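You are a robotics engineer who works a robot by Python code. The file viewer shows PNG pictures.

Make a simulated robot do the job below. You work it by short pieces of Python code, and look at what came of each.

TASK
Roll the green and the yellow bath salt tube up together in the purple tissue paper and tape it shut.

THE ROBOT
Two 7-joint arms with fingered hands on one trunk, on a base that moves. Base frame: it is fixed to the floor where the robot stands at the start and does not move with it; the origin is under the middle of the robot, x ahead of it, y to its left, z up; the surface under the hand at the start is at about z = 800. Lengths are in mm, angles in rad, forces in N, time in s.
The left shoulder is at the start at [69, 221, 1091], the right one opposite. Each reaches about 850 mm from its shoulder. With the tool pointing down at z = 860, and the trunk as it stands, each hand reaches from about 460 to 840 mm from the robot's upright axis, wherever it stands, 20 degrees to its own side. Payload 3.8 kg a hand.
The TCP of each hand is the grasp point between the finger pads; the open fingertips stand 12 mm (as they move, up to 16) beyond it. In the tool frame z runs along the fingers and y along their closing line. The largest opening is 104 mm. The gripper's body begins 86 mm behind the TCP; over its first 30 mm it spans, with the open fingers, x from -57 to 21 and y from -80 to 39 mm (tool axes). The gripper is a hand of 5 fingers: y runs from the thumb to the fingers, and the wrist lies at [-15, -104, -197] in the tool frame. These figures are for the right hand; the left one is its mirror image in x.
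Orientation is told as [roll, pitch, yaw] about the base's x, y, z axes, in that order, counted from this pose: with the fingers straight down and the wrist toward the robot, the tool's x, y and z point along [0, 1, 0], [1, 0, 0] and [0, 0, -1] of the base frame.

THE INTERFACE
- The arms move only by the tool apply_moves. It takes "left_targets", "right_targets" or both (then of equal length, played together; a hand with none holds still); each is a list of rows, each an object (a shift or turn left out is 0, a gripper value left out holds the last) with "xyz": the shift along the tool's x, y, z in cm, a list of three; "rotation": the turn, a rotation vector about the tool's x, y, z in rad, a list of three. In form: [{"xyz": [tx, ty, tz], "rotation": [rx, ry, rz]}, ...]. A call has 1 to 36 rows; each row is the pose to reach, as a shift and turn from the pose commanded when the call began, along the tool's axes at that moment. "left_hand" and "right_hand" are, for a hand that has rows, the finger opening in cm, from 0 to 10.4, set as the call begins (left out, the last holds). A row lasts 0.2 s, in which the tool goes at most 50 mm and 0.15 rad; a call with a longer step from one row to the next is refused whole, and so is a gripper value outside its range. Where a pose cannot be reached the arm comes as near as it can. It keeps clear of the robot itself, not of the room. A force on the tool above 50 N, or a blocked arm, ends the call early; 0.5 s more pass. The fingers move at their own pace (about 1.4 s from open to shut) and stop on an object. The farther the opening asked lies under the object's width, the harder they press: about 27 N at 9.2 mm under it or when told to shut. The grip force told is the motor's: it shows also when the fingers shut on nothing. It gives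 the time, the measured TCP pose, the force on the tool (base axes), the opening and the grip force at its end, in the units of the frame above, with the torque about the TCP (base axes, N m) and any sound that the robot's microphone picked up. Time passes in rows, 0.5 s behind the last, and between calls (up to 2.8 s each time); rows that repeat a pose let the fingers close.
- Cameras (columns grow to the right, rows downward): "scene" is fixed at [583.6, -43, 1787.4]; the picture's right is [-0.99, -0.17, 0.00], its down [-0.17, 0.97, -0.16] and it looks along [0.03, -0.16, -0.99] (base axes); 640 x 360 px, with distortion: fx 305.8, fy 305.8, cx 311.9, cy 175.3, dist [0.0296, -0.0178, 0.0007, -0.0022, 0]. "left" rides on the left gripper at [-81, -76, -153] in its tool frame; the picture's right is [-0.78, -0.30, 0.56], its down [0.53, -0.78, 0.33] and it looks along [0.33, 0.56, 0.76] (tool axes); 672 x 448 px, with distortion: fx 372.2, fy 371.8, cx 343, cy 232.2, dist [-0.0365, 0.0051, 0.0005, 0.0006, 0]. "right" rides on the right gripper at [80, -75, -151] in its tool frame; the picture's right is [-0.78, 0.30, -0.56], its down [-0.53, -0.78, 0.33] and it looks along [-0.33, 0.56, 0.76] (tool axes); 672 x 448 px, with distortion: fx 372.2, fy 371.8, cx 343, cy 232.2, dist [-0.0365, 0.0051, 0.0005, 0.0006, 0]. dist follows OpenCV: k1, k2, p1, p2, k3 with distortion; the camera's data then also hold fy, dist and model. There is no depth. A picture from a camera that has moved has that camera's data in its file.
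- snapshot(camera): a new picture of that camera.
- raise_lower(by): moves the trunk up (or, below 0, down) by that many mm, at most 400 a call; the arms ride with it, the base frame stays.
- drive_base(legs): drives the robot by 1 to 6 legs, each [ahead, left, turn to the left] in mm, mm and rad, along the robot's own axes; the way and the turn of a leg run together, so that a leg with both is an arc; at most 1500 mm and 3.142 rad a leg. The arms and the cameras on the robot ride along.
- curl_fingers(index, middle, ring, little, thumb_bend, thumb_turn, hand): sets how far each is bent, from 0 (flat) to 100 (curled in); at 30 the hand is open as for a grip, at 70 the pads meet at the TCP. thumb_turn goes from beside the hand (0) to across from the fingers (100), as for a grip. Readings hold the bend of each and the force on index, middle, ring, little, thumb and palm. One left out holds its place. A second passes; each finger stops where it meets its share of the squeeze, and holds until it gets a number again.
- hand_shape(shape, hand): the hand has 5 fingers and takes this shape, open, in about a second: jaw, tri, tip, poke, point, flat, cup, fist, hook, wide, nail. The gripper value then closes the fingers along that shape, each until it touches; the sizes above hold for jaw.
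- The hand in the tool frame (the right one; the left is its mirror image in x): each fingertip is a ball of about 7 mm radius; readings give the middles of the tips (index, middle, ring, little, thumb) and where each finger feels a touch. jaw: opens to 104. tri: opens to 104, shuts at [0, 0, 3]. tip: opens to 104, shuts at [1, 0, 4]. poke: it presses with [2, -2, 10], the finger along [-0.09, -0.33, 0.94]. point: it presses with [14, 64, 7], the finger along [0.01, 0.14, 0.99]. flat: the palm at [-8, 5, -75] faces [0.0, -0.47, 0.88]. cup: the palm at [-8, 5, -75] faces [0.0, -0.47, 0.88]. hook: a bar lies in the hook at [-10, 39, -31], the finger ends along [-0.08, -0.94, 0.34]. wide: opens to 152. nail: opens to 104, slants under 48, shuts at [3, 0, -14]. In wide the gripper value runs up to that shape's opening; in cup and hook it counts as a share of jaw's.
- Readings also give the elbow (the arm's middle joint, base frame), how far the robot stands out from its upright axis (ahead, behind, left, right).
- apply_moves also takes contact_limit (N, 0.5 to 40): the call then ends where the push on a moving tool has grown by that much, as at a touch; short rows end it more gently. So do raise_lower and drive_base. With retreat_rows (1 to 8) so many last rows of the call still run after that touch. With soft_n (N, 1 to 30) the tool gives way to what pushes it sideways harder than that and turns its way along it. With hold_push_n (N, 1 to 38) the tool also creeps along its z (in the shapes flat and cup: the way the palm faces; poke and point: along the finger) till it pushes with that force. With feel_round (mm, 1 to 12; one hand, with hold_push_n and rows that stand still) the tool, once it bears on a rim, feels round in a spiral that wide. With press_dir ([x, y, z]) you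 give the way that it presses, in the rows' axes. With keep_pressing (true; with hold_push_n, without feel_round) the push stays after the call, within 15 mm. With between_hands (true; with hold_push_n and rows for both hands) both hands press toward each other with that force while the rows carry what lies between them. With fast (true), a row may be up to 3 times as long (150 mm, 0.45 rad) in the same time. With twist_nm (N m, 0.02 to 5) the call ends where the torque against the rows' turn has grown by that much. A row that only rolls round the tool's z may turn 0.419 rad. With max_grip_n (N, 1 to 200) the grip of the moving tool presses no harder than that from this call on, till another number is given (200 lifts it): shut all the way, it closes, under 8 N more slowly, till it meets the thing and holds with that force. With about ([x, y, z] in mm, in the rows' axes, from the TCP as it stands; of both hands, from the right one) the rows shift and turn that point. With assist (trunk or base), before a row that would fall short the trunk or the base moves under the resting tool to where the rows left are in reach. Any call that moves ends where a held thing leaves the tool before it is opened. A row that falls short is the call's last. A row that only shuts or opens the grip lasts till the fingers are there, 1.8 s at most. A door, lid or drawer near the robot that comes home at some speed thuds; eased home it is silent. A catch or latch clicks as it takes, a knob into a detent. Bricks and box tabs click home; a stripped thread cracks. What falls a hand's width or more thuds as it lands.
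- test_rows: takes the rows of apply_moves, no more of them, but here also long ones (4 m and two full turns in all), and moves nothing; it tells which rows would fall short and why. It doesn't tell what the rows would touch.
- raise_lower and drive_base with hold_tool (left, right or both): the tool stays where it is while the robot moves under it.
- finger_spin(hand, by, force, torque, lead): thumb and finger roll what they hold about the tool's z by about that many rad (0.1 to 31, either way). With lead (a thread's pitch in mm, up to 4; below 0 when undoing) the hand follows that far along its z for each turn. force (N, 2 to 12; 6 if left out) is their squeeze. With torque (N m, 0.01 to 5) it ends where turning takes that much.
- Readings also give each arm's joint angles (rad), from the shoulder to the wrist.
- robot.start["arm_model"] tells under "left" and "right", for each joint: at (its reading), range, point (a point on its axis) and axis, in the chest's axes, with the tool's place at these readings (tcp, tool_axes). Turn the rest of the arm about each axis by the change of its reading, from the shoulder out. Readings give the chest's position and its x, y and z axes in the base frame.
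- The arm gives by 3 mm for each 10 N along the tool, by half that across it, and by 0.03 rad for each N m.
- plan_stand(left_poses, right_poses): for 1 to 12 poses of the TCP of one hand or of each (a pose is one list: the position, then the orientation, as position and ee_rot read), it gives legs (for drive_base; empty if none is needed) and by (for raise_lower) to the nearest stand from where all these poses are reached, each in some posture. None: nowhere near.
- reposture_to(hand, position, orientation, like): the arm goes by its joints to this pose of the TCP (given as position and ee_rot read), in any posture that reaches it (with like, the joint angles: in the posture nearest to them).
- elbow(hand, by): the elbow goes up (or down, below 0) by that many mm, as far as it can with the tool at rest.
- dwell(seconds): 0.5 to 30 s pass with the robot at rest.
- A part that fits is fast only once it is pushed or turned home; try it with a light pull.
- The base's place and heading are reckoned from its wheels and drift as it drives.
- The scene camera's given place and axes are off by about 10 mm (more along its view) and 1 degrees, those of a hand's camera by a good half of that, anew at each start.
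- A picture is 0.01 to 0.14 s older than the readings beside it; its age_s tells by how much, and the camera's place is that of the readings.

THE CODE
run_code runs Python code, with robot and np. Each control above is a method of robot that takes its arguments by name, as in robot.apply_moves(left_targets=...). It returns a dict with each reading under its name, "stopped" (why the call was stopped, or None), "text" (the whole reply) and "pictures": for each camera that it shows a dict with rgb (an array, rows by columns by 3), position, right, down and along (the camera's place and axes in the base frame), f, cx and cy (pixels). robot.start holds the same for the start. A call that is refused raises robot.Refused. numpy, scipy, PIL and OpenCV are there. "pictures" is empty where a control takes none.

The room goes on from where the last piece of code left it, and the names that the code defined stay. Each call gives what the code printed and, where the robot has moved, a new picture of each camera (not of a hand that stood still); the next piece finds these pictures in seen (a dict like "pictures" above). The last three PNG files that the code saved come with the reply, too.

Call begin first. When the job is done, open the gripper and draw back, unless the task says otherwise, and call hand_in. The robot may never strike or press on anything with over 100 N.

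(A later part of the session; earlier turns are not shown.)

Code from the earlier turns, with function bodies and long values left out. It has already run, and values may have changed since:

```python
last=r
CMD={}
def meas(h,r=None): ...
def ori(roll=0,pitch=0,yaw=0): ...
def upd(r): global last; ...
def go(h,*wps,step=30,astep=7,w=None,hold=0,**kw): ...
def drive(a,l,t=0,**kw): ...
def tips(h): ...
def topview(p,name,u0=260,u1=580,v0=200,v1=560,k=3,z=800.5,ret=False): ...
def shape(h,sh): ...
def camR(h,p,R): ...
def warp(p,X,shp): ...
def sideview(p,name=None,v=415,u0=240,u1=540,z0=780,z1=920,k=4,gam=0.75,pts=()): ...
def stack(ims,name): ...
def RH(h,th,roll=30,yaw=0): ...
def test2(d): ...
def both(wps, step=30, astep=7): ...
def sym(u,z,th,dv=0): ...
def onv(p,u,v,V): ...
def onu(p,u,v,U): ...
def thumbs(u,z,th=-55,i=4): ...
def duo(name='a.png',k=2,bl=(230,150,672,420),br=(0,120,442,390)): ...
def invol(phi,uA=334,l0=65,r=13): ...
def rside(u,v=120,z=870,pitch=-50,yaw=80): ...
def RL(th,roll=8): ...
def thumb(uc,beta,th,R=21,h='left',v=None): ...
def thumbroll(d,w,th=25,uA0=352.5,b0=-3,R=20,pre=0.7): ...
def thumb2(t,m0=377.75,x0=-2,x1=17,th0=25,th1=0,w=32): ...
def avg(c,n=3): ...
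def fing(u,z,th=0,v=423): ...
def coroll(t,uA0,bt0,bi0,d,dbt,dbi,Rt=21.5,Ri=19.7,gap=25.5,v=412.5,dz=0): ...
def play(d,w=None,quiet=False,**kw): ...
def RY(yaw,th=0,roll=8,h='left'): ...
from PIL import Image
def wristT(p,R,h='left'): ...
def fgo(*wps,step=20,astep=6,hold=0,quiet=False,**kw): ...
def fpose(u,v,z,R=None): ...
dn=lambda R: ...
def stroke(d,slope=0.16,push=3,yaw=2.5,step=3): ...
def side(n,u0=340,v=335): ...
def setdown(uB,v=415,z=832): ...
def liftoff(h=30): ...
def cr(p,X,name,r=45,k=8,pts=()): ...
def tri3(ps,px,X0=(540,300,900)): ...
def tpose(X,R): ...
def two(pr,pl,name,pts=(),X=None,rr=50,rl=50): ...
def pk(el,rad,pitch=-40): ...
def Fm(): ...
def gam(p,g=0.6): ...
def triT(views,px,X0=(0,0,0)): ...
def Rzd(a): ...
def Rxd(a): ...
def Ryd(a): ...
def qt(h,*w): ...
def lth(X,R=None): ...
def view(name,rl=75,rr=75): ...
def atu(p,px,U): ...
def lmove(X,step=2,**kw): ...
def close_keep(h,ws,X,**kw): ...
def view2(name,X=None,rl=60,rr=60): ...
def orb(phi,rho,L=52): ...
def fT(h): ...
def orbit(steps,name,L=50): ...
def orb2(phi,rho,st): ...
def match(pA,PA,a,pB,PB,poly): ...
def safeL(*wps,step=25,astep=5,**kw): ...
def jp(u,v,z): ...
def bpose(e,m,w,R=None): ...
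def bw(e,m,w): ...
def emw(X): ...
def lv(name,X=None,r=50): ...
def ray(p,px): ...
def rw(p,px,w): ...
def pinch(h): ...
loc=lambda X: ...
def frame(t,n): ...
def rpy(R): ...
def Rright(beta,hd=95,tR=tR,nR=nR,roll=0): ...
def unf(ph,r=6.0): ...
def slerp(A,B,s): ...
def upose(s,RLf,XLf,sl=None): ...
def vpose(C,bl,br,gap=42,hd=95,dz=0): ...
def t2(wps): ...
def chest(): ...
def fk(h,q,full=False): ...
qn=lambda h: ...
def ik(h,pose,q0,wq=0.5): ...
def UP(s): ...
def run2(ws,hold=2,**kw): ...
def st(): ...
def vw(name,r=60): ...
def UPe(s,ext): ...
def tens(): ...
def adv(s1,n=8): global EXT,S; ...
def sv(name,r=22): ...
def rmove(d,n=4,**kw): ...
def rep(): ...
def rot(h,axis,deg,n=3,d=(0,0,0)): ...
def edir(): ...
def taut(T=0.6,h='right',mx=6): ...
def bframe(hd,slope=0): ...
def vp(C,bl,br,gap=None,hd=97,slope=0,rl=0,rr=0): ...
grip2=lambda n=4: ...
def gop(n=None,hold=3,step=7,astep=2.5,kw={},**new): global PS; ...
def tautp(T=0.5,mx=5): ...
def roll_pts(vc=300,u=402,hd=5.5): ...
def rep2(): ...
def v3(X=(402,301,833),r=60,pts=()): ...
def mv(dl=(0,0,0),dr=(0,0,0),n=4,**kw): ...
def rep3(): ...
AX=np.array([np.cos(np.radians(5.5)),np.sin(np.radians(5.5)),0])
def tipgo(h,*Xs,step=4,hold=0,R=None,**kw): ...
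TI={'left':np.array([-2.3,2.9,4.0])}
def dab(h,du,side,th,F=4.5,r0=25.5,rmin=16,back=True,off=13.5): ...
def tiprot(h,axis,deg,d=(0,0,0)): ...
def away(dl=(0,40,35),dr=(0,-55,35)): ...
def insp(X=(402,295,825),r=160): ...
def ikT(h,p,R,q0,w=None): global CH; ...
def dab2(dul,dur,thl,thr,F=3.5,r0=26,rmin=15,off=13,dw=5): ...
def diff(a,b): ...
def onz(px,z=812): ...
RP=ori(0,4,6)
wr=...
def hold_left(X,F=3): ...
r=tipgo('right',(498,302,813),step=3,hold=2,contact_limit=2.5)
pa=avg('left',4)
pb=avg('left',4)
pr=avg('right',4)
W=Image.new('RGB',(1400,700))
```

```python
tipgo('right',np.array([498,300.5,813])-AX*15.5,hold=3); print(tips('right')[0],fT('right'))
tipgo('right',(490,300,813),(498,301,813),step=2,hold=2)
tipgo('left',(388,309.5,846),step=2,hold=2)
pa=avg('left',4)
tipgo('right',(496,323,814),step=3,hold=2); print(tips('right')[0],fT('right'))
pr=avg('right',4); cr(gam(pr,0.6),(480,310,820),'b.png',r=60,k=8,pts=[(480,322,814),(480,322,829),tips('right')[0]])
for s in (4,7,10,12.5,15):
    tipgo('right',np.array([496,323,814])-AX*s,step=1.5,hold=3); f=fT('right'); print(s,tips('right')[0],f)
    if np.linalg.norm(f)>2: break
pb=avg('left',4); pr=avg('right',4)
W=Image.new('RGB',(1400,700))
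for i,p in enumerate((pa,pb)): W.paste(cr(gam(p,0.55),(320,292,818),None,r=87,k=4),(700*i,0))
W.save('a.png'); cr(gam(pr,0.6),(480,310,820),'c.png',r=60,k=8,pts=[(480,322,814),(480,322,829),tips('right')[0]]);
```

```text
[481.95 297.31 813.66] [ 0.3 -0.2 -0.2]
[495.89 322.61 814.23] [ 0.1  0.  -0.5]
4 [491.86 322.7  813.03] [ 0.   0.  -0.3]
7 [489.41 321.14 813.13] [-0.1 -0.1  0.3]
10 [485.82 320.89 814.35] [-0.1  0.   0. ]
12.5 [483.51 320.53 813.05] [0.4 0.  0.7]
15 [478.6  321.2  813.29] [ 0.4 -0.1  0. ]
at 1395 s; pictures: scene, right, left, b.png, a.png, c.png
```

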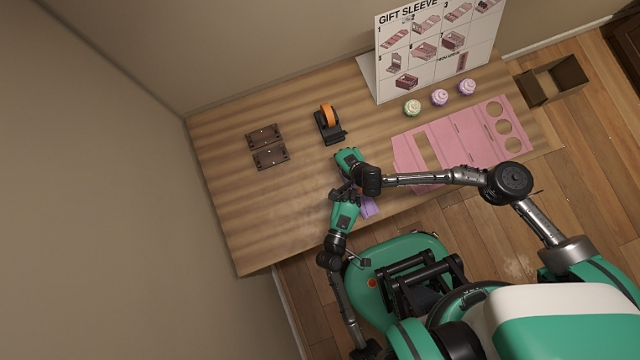

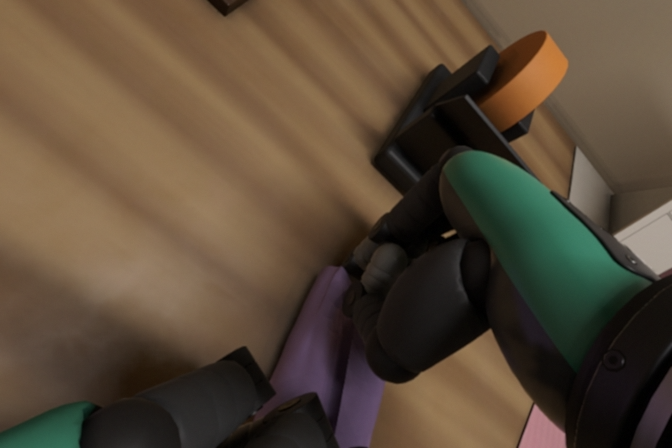

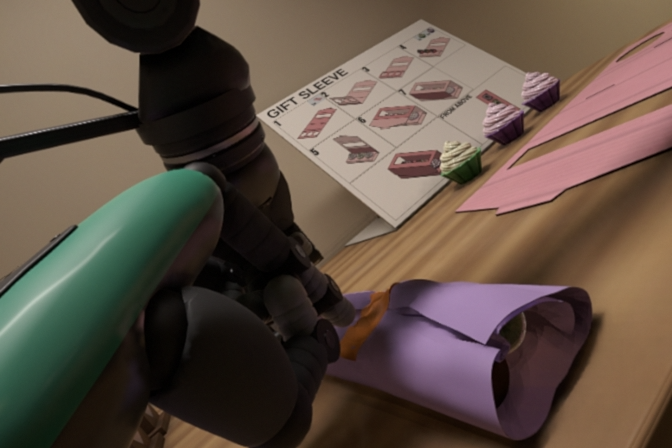

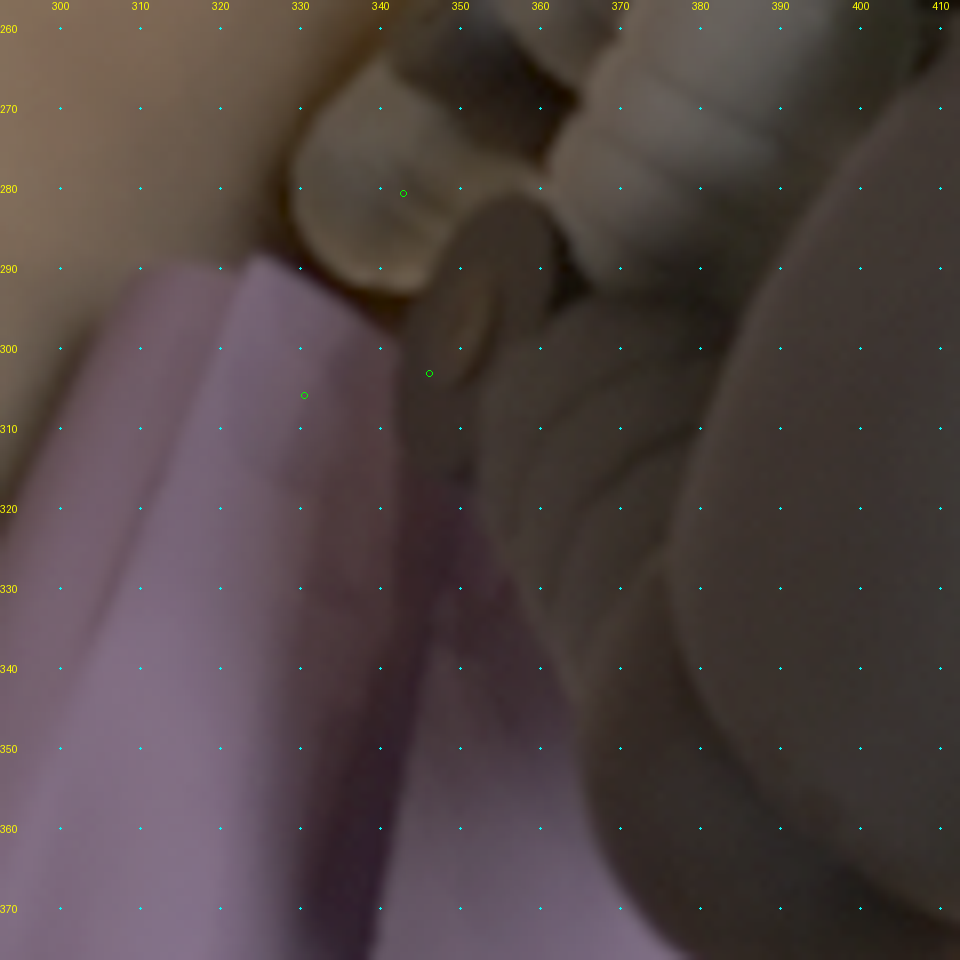

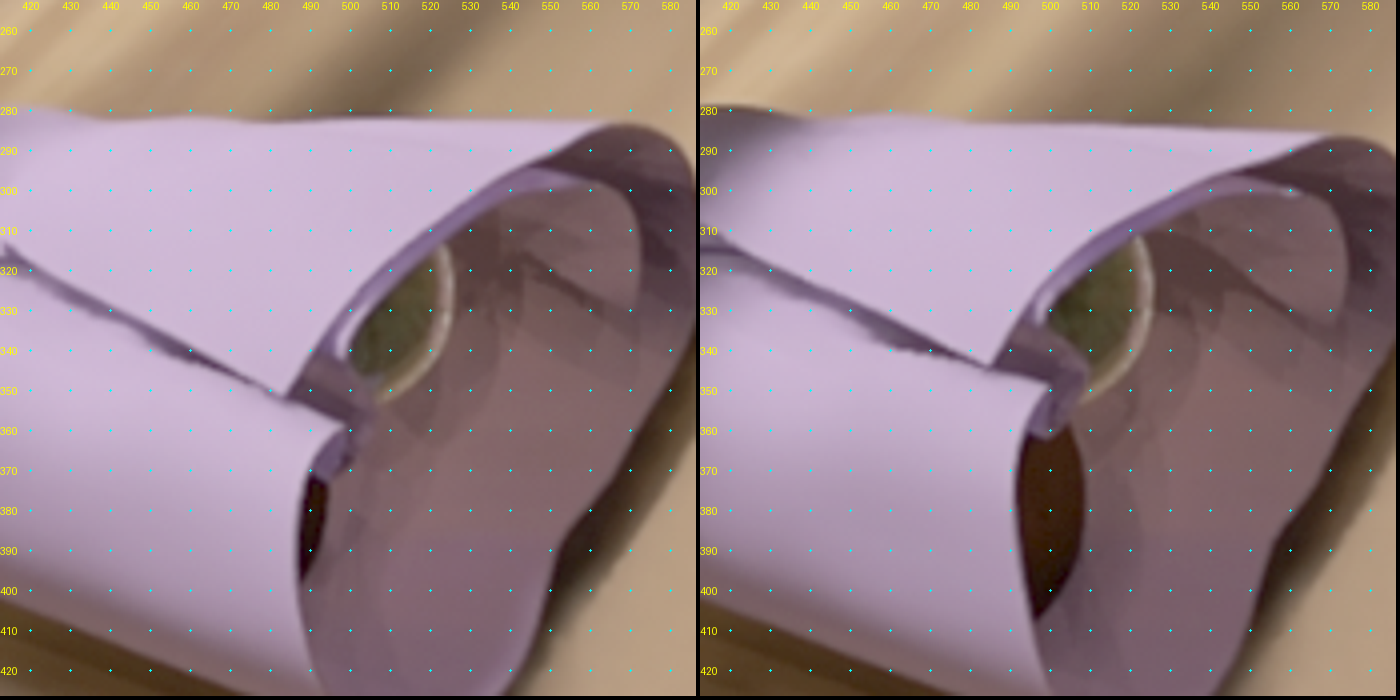

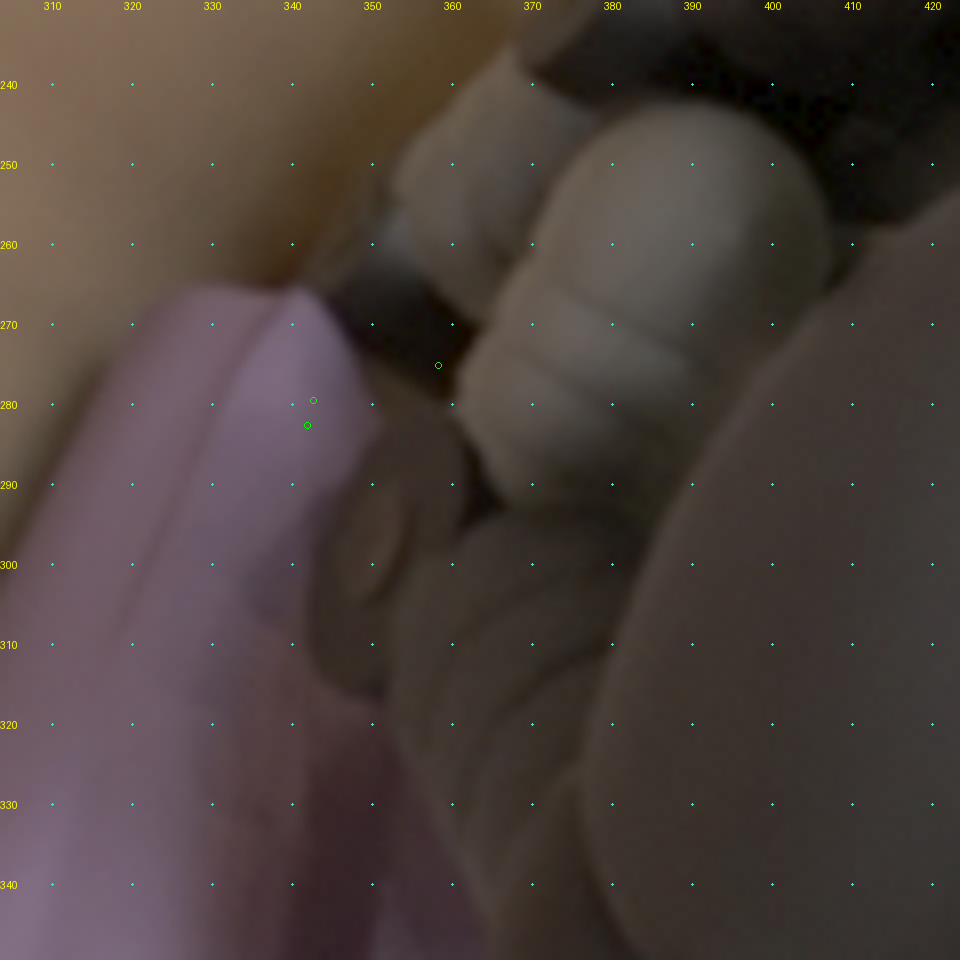

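```python
tipgo('right',(488,322,814),(497,323,815),step=2,hold=1)
tipgo('right',(496,320,850),(490,290,900),step=6,hold=1)
RRv=ori(0,-35,55)
wr=[(np.array([470,230,930.]),ori(0,-15,30)),(np.array([440,205,900.]),RRv)]
print(qt('right',*wr))
go('right',*wr,step=12,astep=4,hold=2,quiet=True)
RLv=ori(0,-42,-75)
safeL((CMD['left'][0]+[0,10,40],CMD['left'][1]),(np.array([425,365,890.]),RLv))
pl,pr,ps=insp(X=(393,297,825),r=120)
```

```text
every row is in reach
t 1407.4 stopped: None | base [104.1, 170.2, -1.048] chest [120.8, 142.5, 1097.4]
  left T [424.78 366.   888.4 ] rpy [ -0.29 -42.17 -74.9 ] F [ 0.43 -0.26  0.  ] w 0.1 gf 0.0 ff [0.0, 0.0, 0.0, 0.0, 0.0, 0.0] elb [ 77.45 549.26 856.3 ] q [0.471, 0.541, 0.115, 1.682, 1.838, -1.443, -1.112]
at 1407 s; pictures: scene, right, left, a.png, b.png, c.png
```

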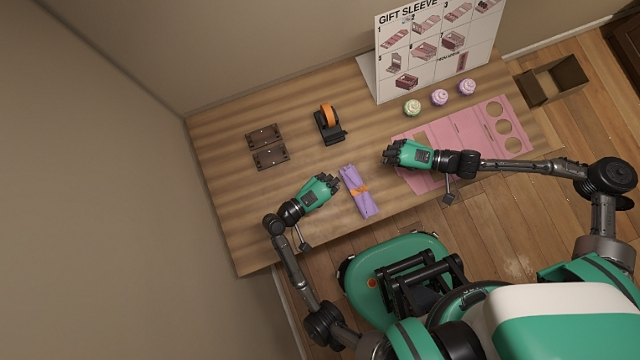

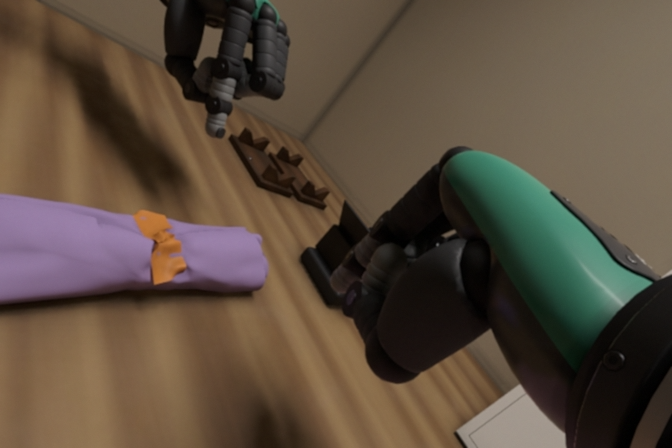

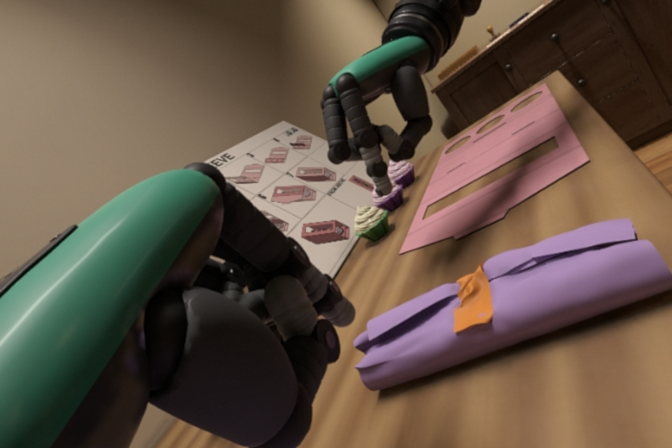

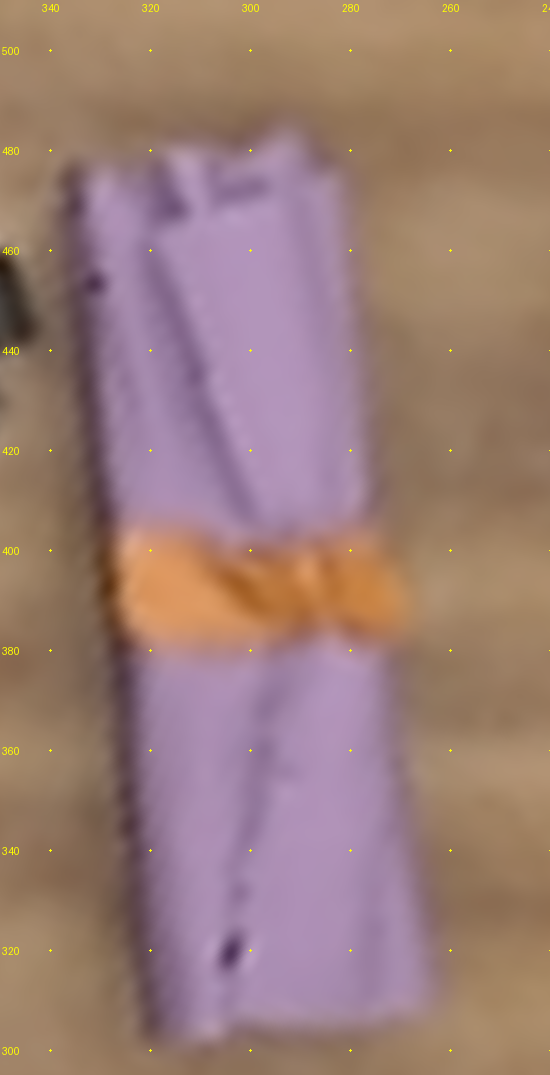

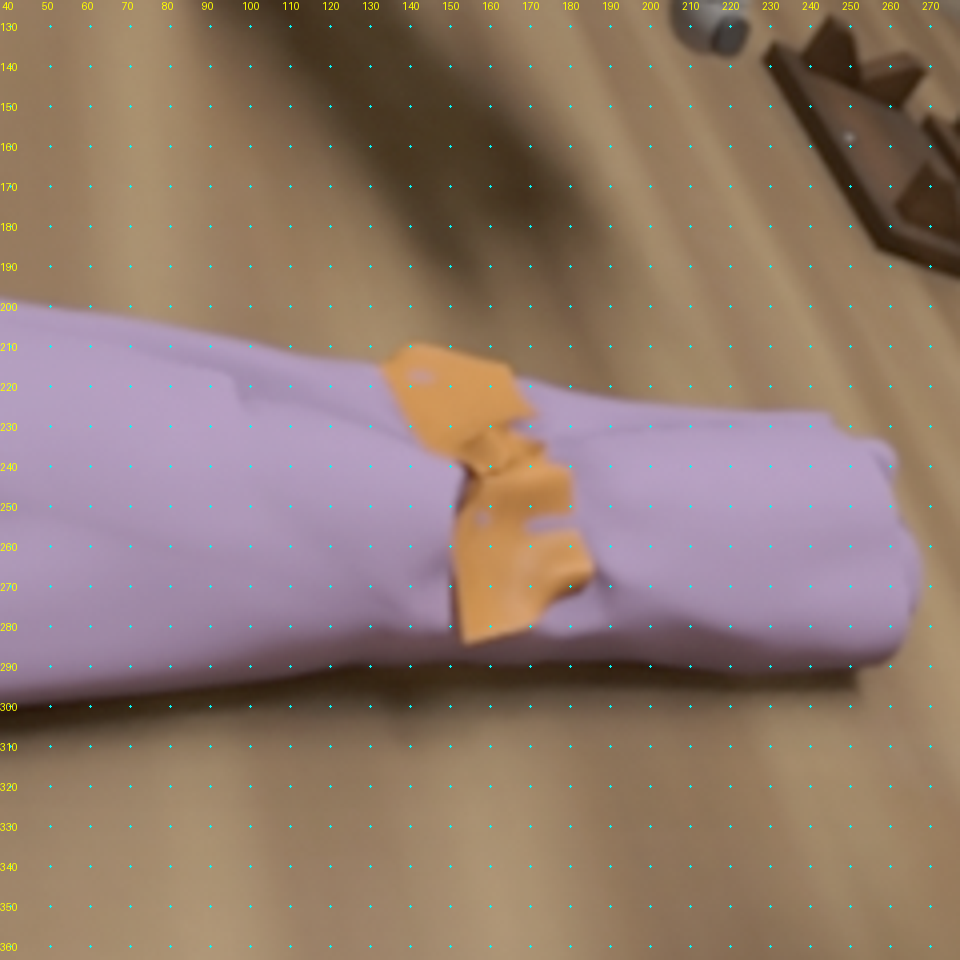

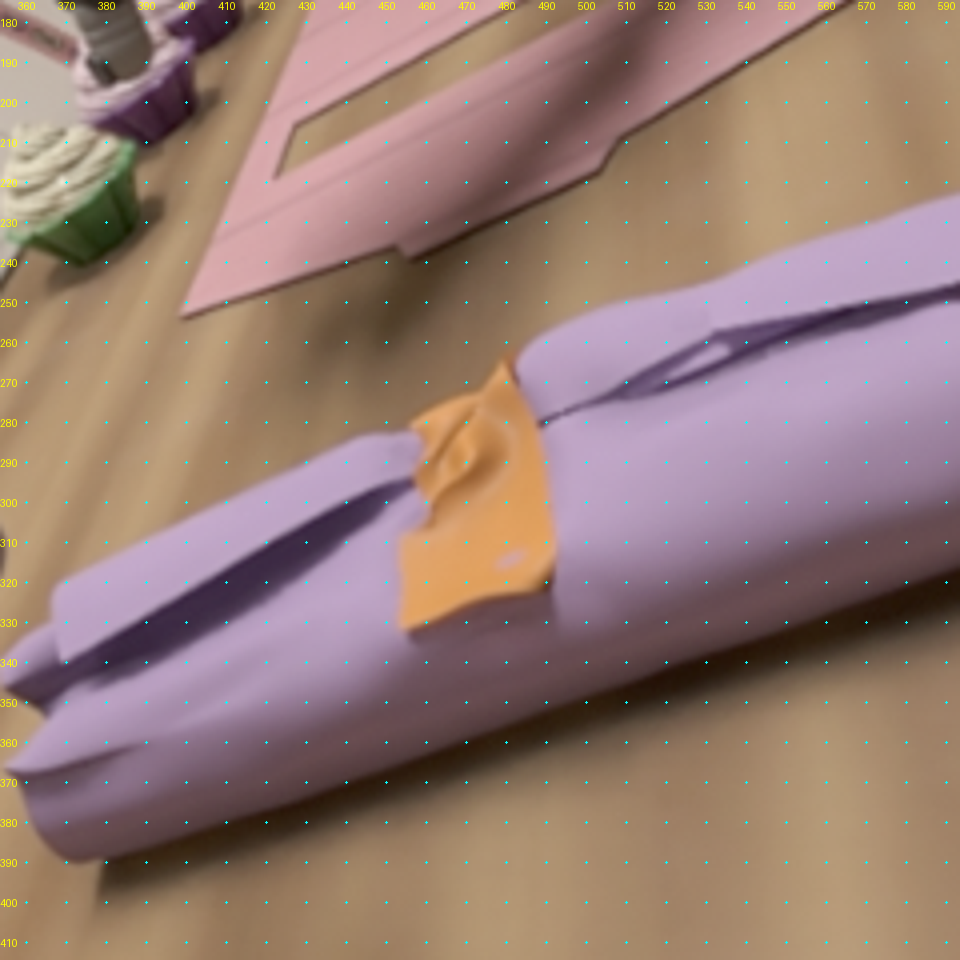

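```python
safeL((np.array([410,400,1000.]),ori(0,-42,-68)))
w=(np.array([430,150,1000.]),ori(0,-38,50)); t=qt('right',w); print(t); assert 'every row' in t
go('right',w,step=15,astep=4,hold=2,quiet=True)
shape('left','jaw'); shape('right','jaw')
drive(-130,-30)
pa=avg('scene',5)
r=upd(robot.dwell(seconds=15)); print(r['stopped'],r.get('stops so far'),r['left_gripper_width'],r['right_gripper_width'],fT('left'),fT('right'))
ps=avg('scene',5)
topview(gam(pa,0.9),'a.png',285,510,240,350,4,825); topview(gam(ps,0.9),'b.png',285,510,240,350,4,825)
W=Image.new('RGB',(880,900)); W.paste(Image.open('a.png'),(0,0)); W.paste(Image.open('b.png'),(440,0)); W.save('a.png')
Image.fromarray(ps['rgb']).crop((170,20,570,300)).resize((1200,840),Image.BICUBIC).save('b.png')
```

```text
t 1409.2 stopped: None | base [104.1, 170.2, -1.048] chest [120.6, 142.7, 1097.5]
  left T [411.32 401.85 999.5 ] rpy [ -0.4  -41.94 -67.91] F [ 0.69 -0.41 -0.1 ] w 0.1 gf 0.1 ff [0.1, 0.1, 0.1, 0.0, 0.0, 0.0] elb [ 80.92 578.33 884.2 ] q [0.524, 0.663, 0.257, 1.864, 1.869, -1.419, -0.799]
every row is in reach
left jaw [32.0, 32.0, 35.0, 41.0, 33.0, 97.0] [[-6.6, 56.7, 3.0], [10.6, 56.0, 5.5], [26.1, 52.3, 1.8], [42.8, 48.6, -14.7], [0.1, -56.7, 1.6]]
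right jaw [34.0, 36.0, 37.0, 40.0, 35.0, 98.0] [[6.6, 51.7, 5.4], [-10.9, 50.6, 4.1], [-27.5, 49.7, 1.3], [-43.1, 49.4, -15.2], [0.5, -55.6, 3.3]]
t 1415.0 stopped: None | base [16.6, 267.0, -1.049] chest [29.0, 239.8, 1097.0]
  left T [280.38 371.68 998.9 ] rpy [ -0.34 -41.94 -68.02] F [ 0.24 -0.38 -0.5 ] w 97.9 gf 0.2 ff [0.0, 0.1, 0.1, 0.0, 0.0, 0.0] elb [-48.08 552.36 882.2 ] q [0.524, 0.663, 0.257, 1.864, 1.869, -1.417, -0.801]
  right T [301.64 120.68 997.1 ] rpy [  0.06 -37.59  50.18] F [-0.39 -0.46  1.  ] w 98.1 gf 0.1 ff [0.0, 0.0, 0.0, 0.0, 0.0, 0.0] elb [   3.59 -319.83 1078.  ] q [1.689, 1.086, -1.464, 2.187, 0.969, -0.375, 0.604]
[589.0, 331.0, 484.0, 531.0] [-220.31  151.74    0.  ] -1.1032727092233543
None 2 97.9 98.1 [-0.   0.1  0. ] [-0.1  0.   0. ]
at 1431 s; pictures: scene, right, left, a.png, b.png
```

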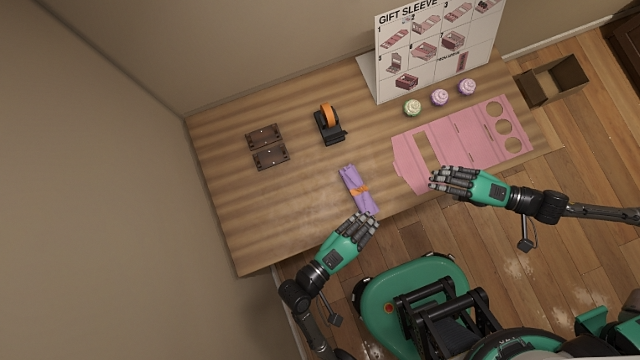

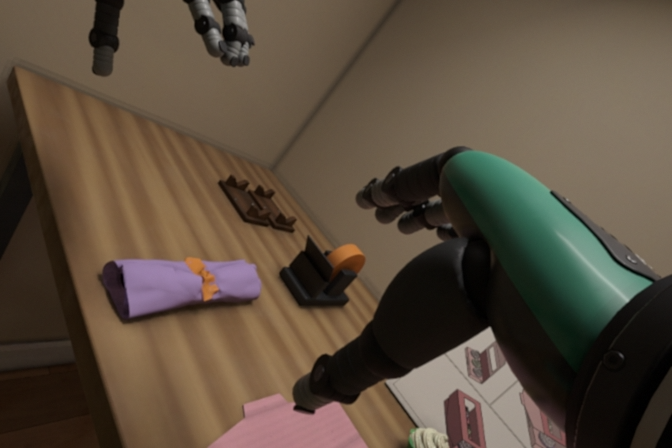

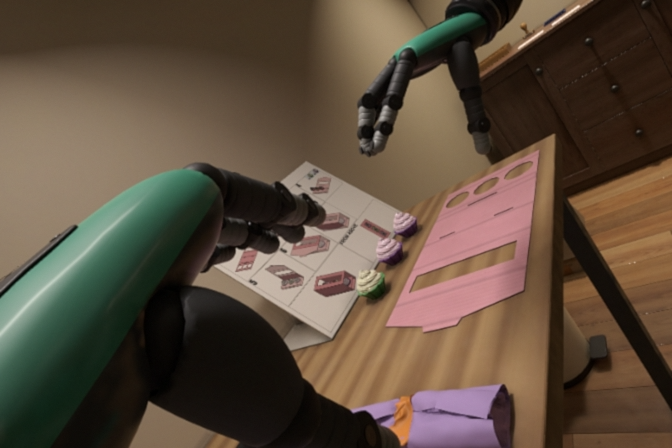

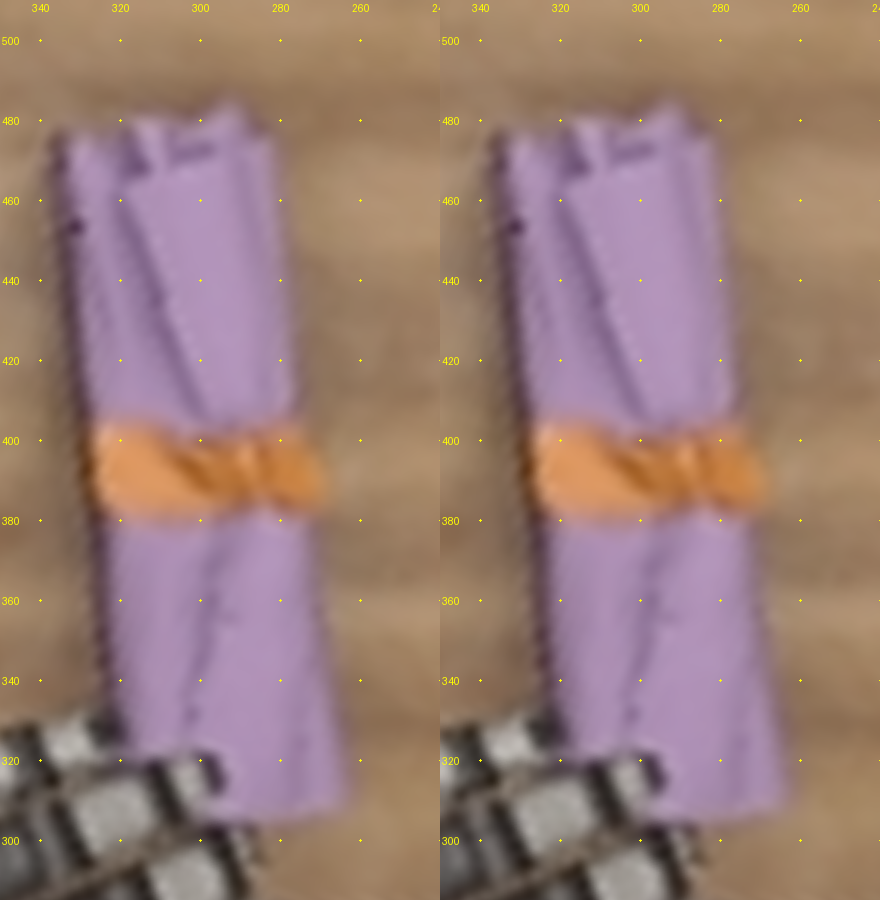

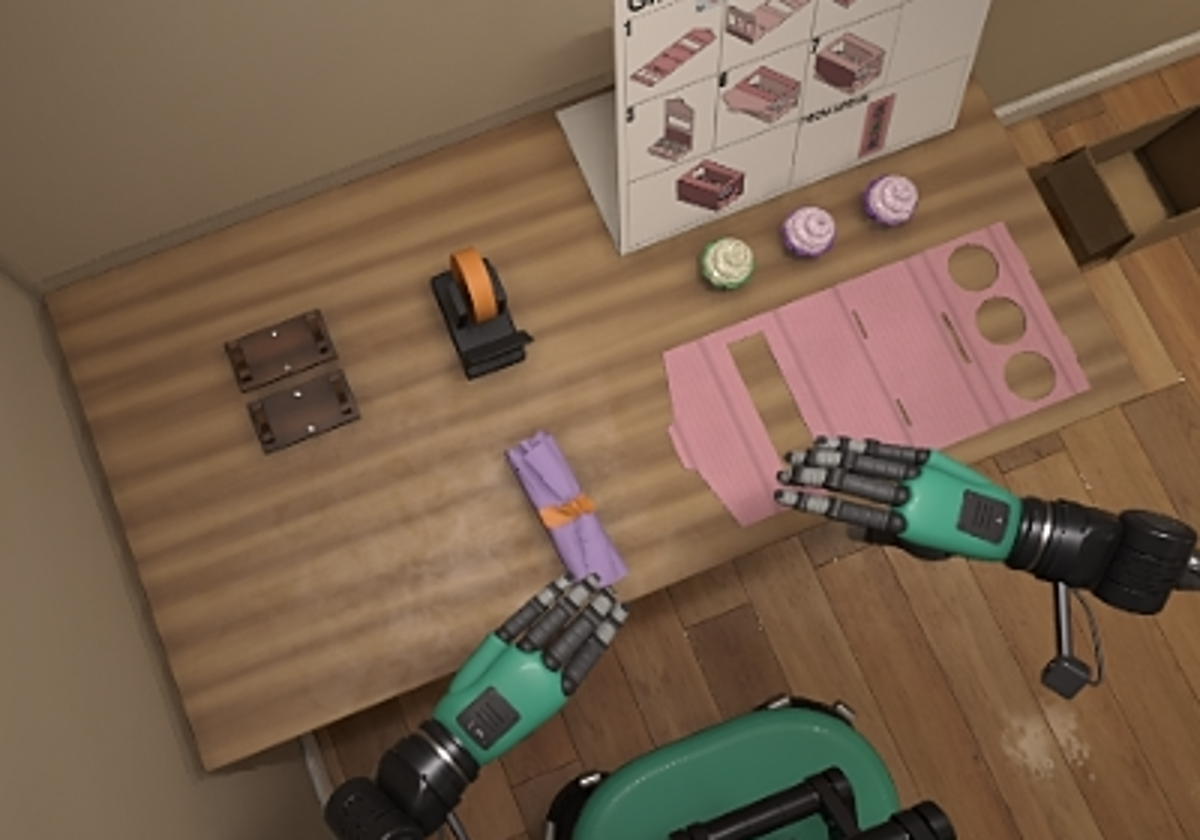

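Request:
hand_in()

```text
Handed in.
```

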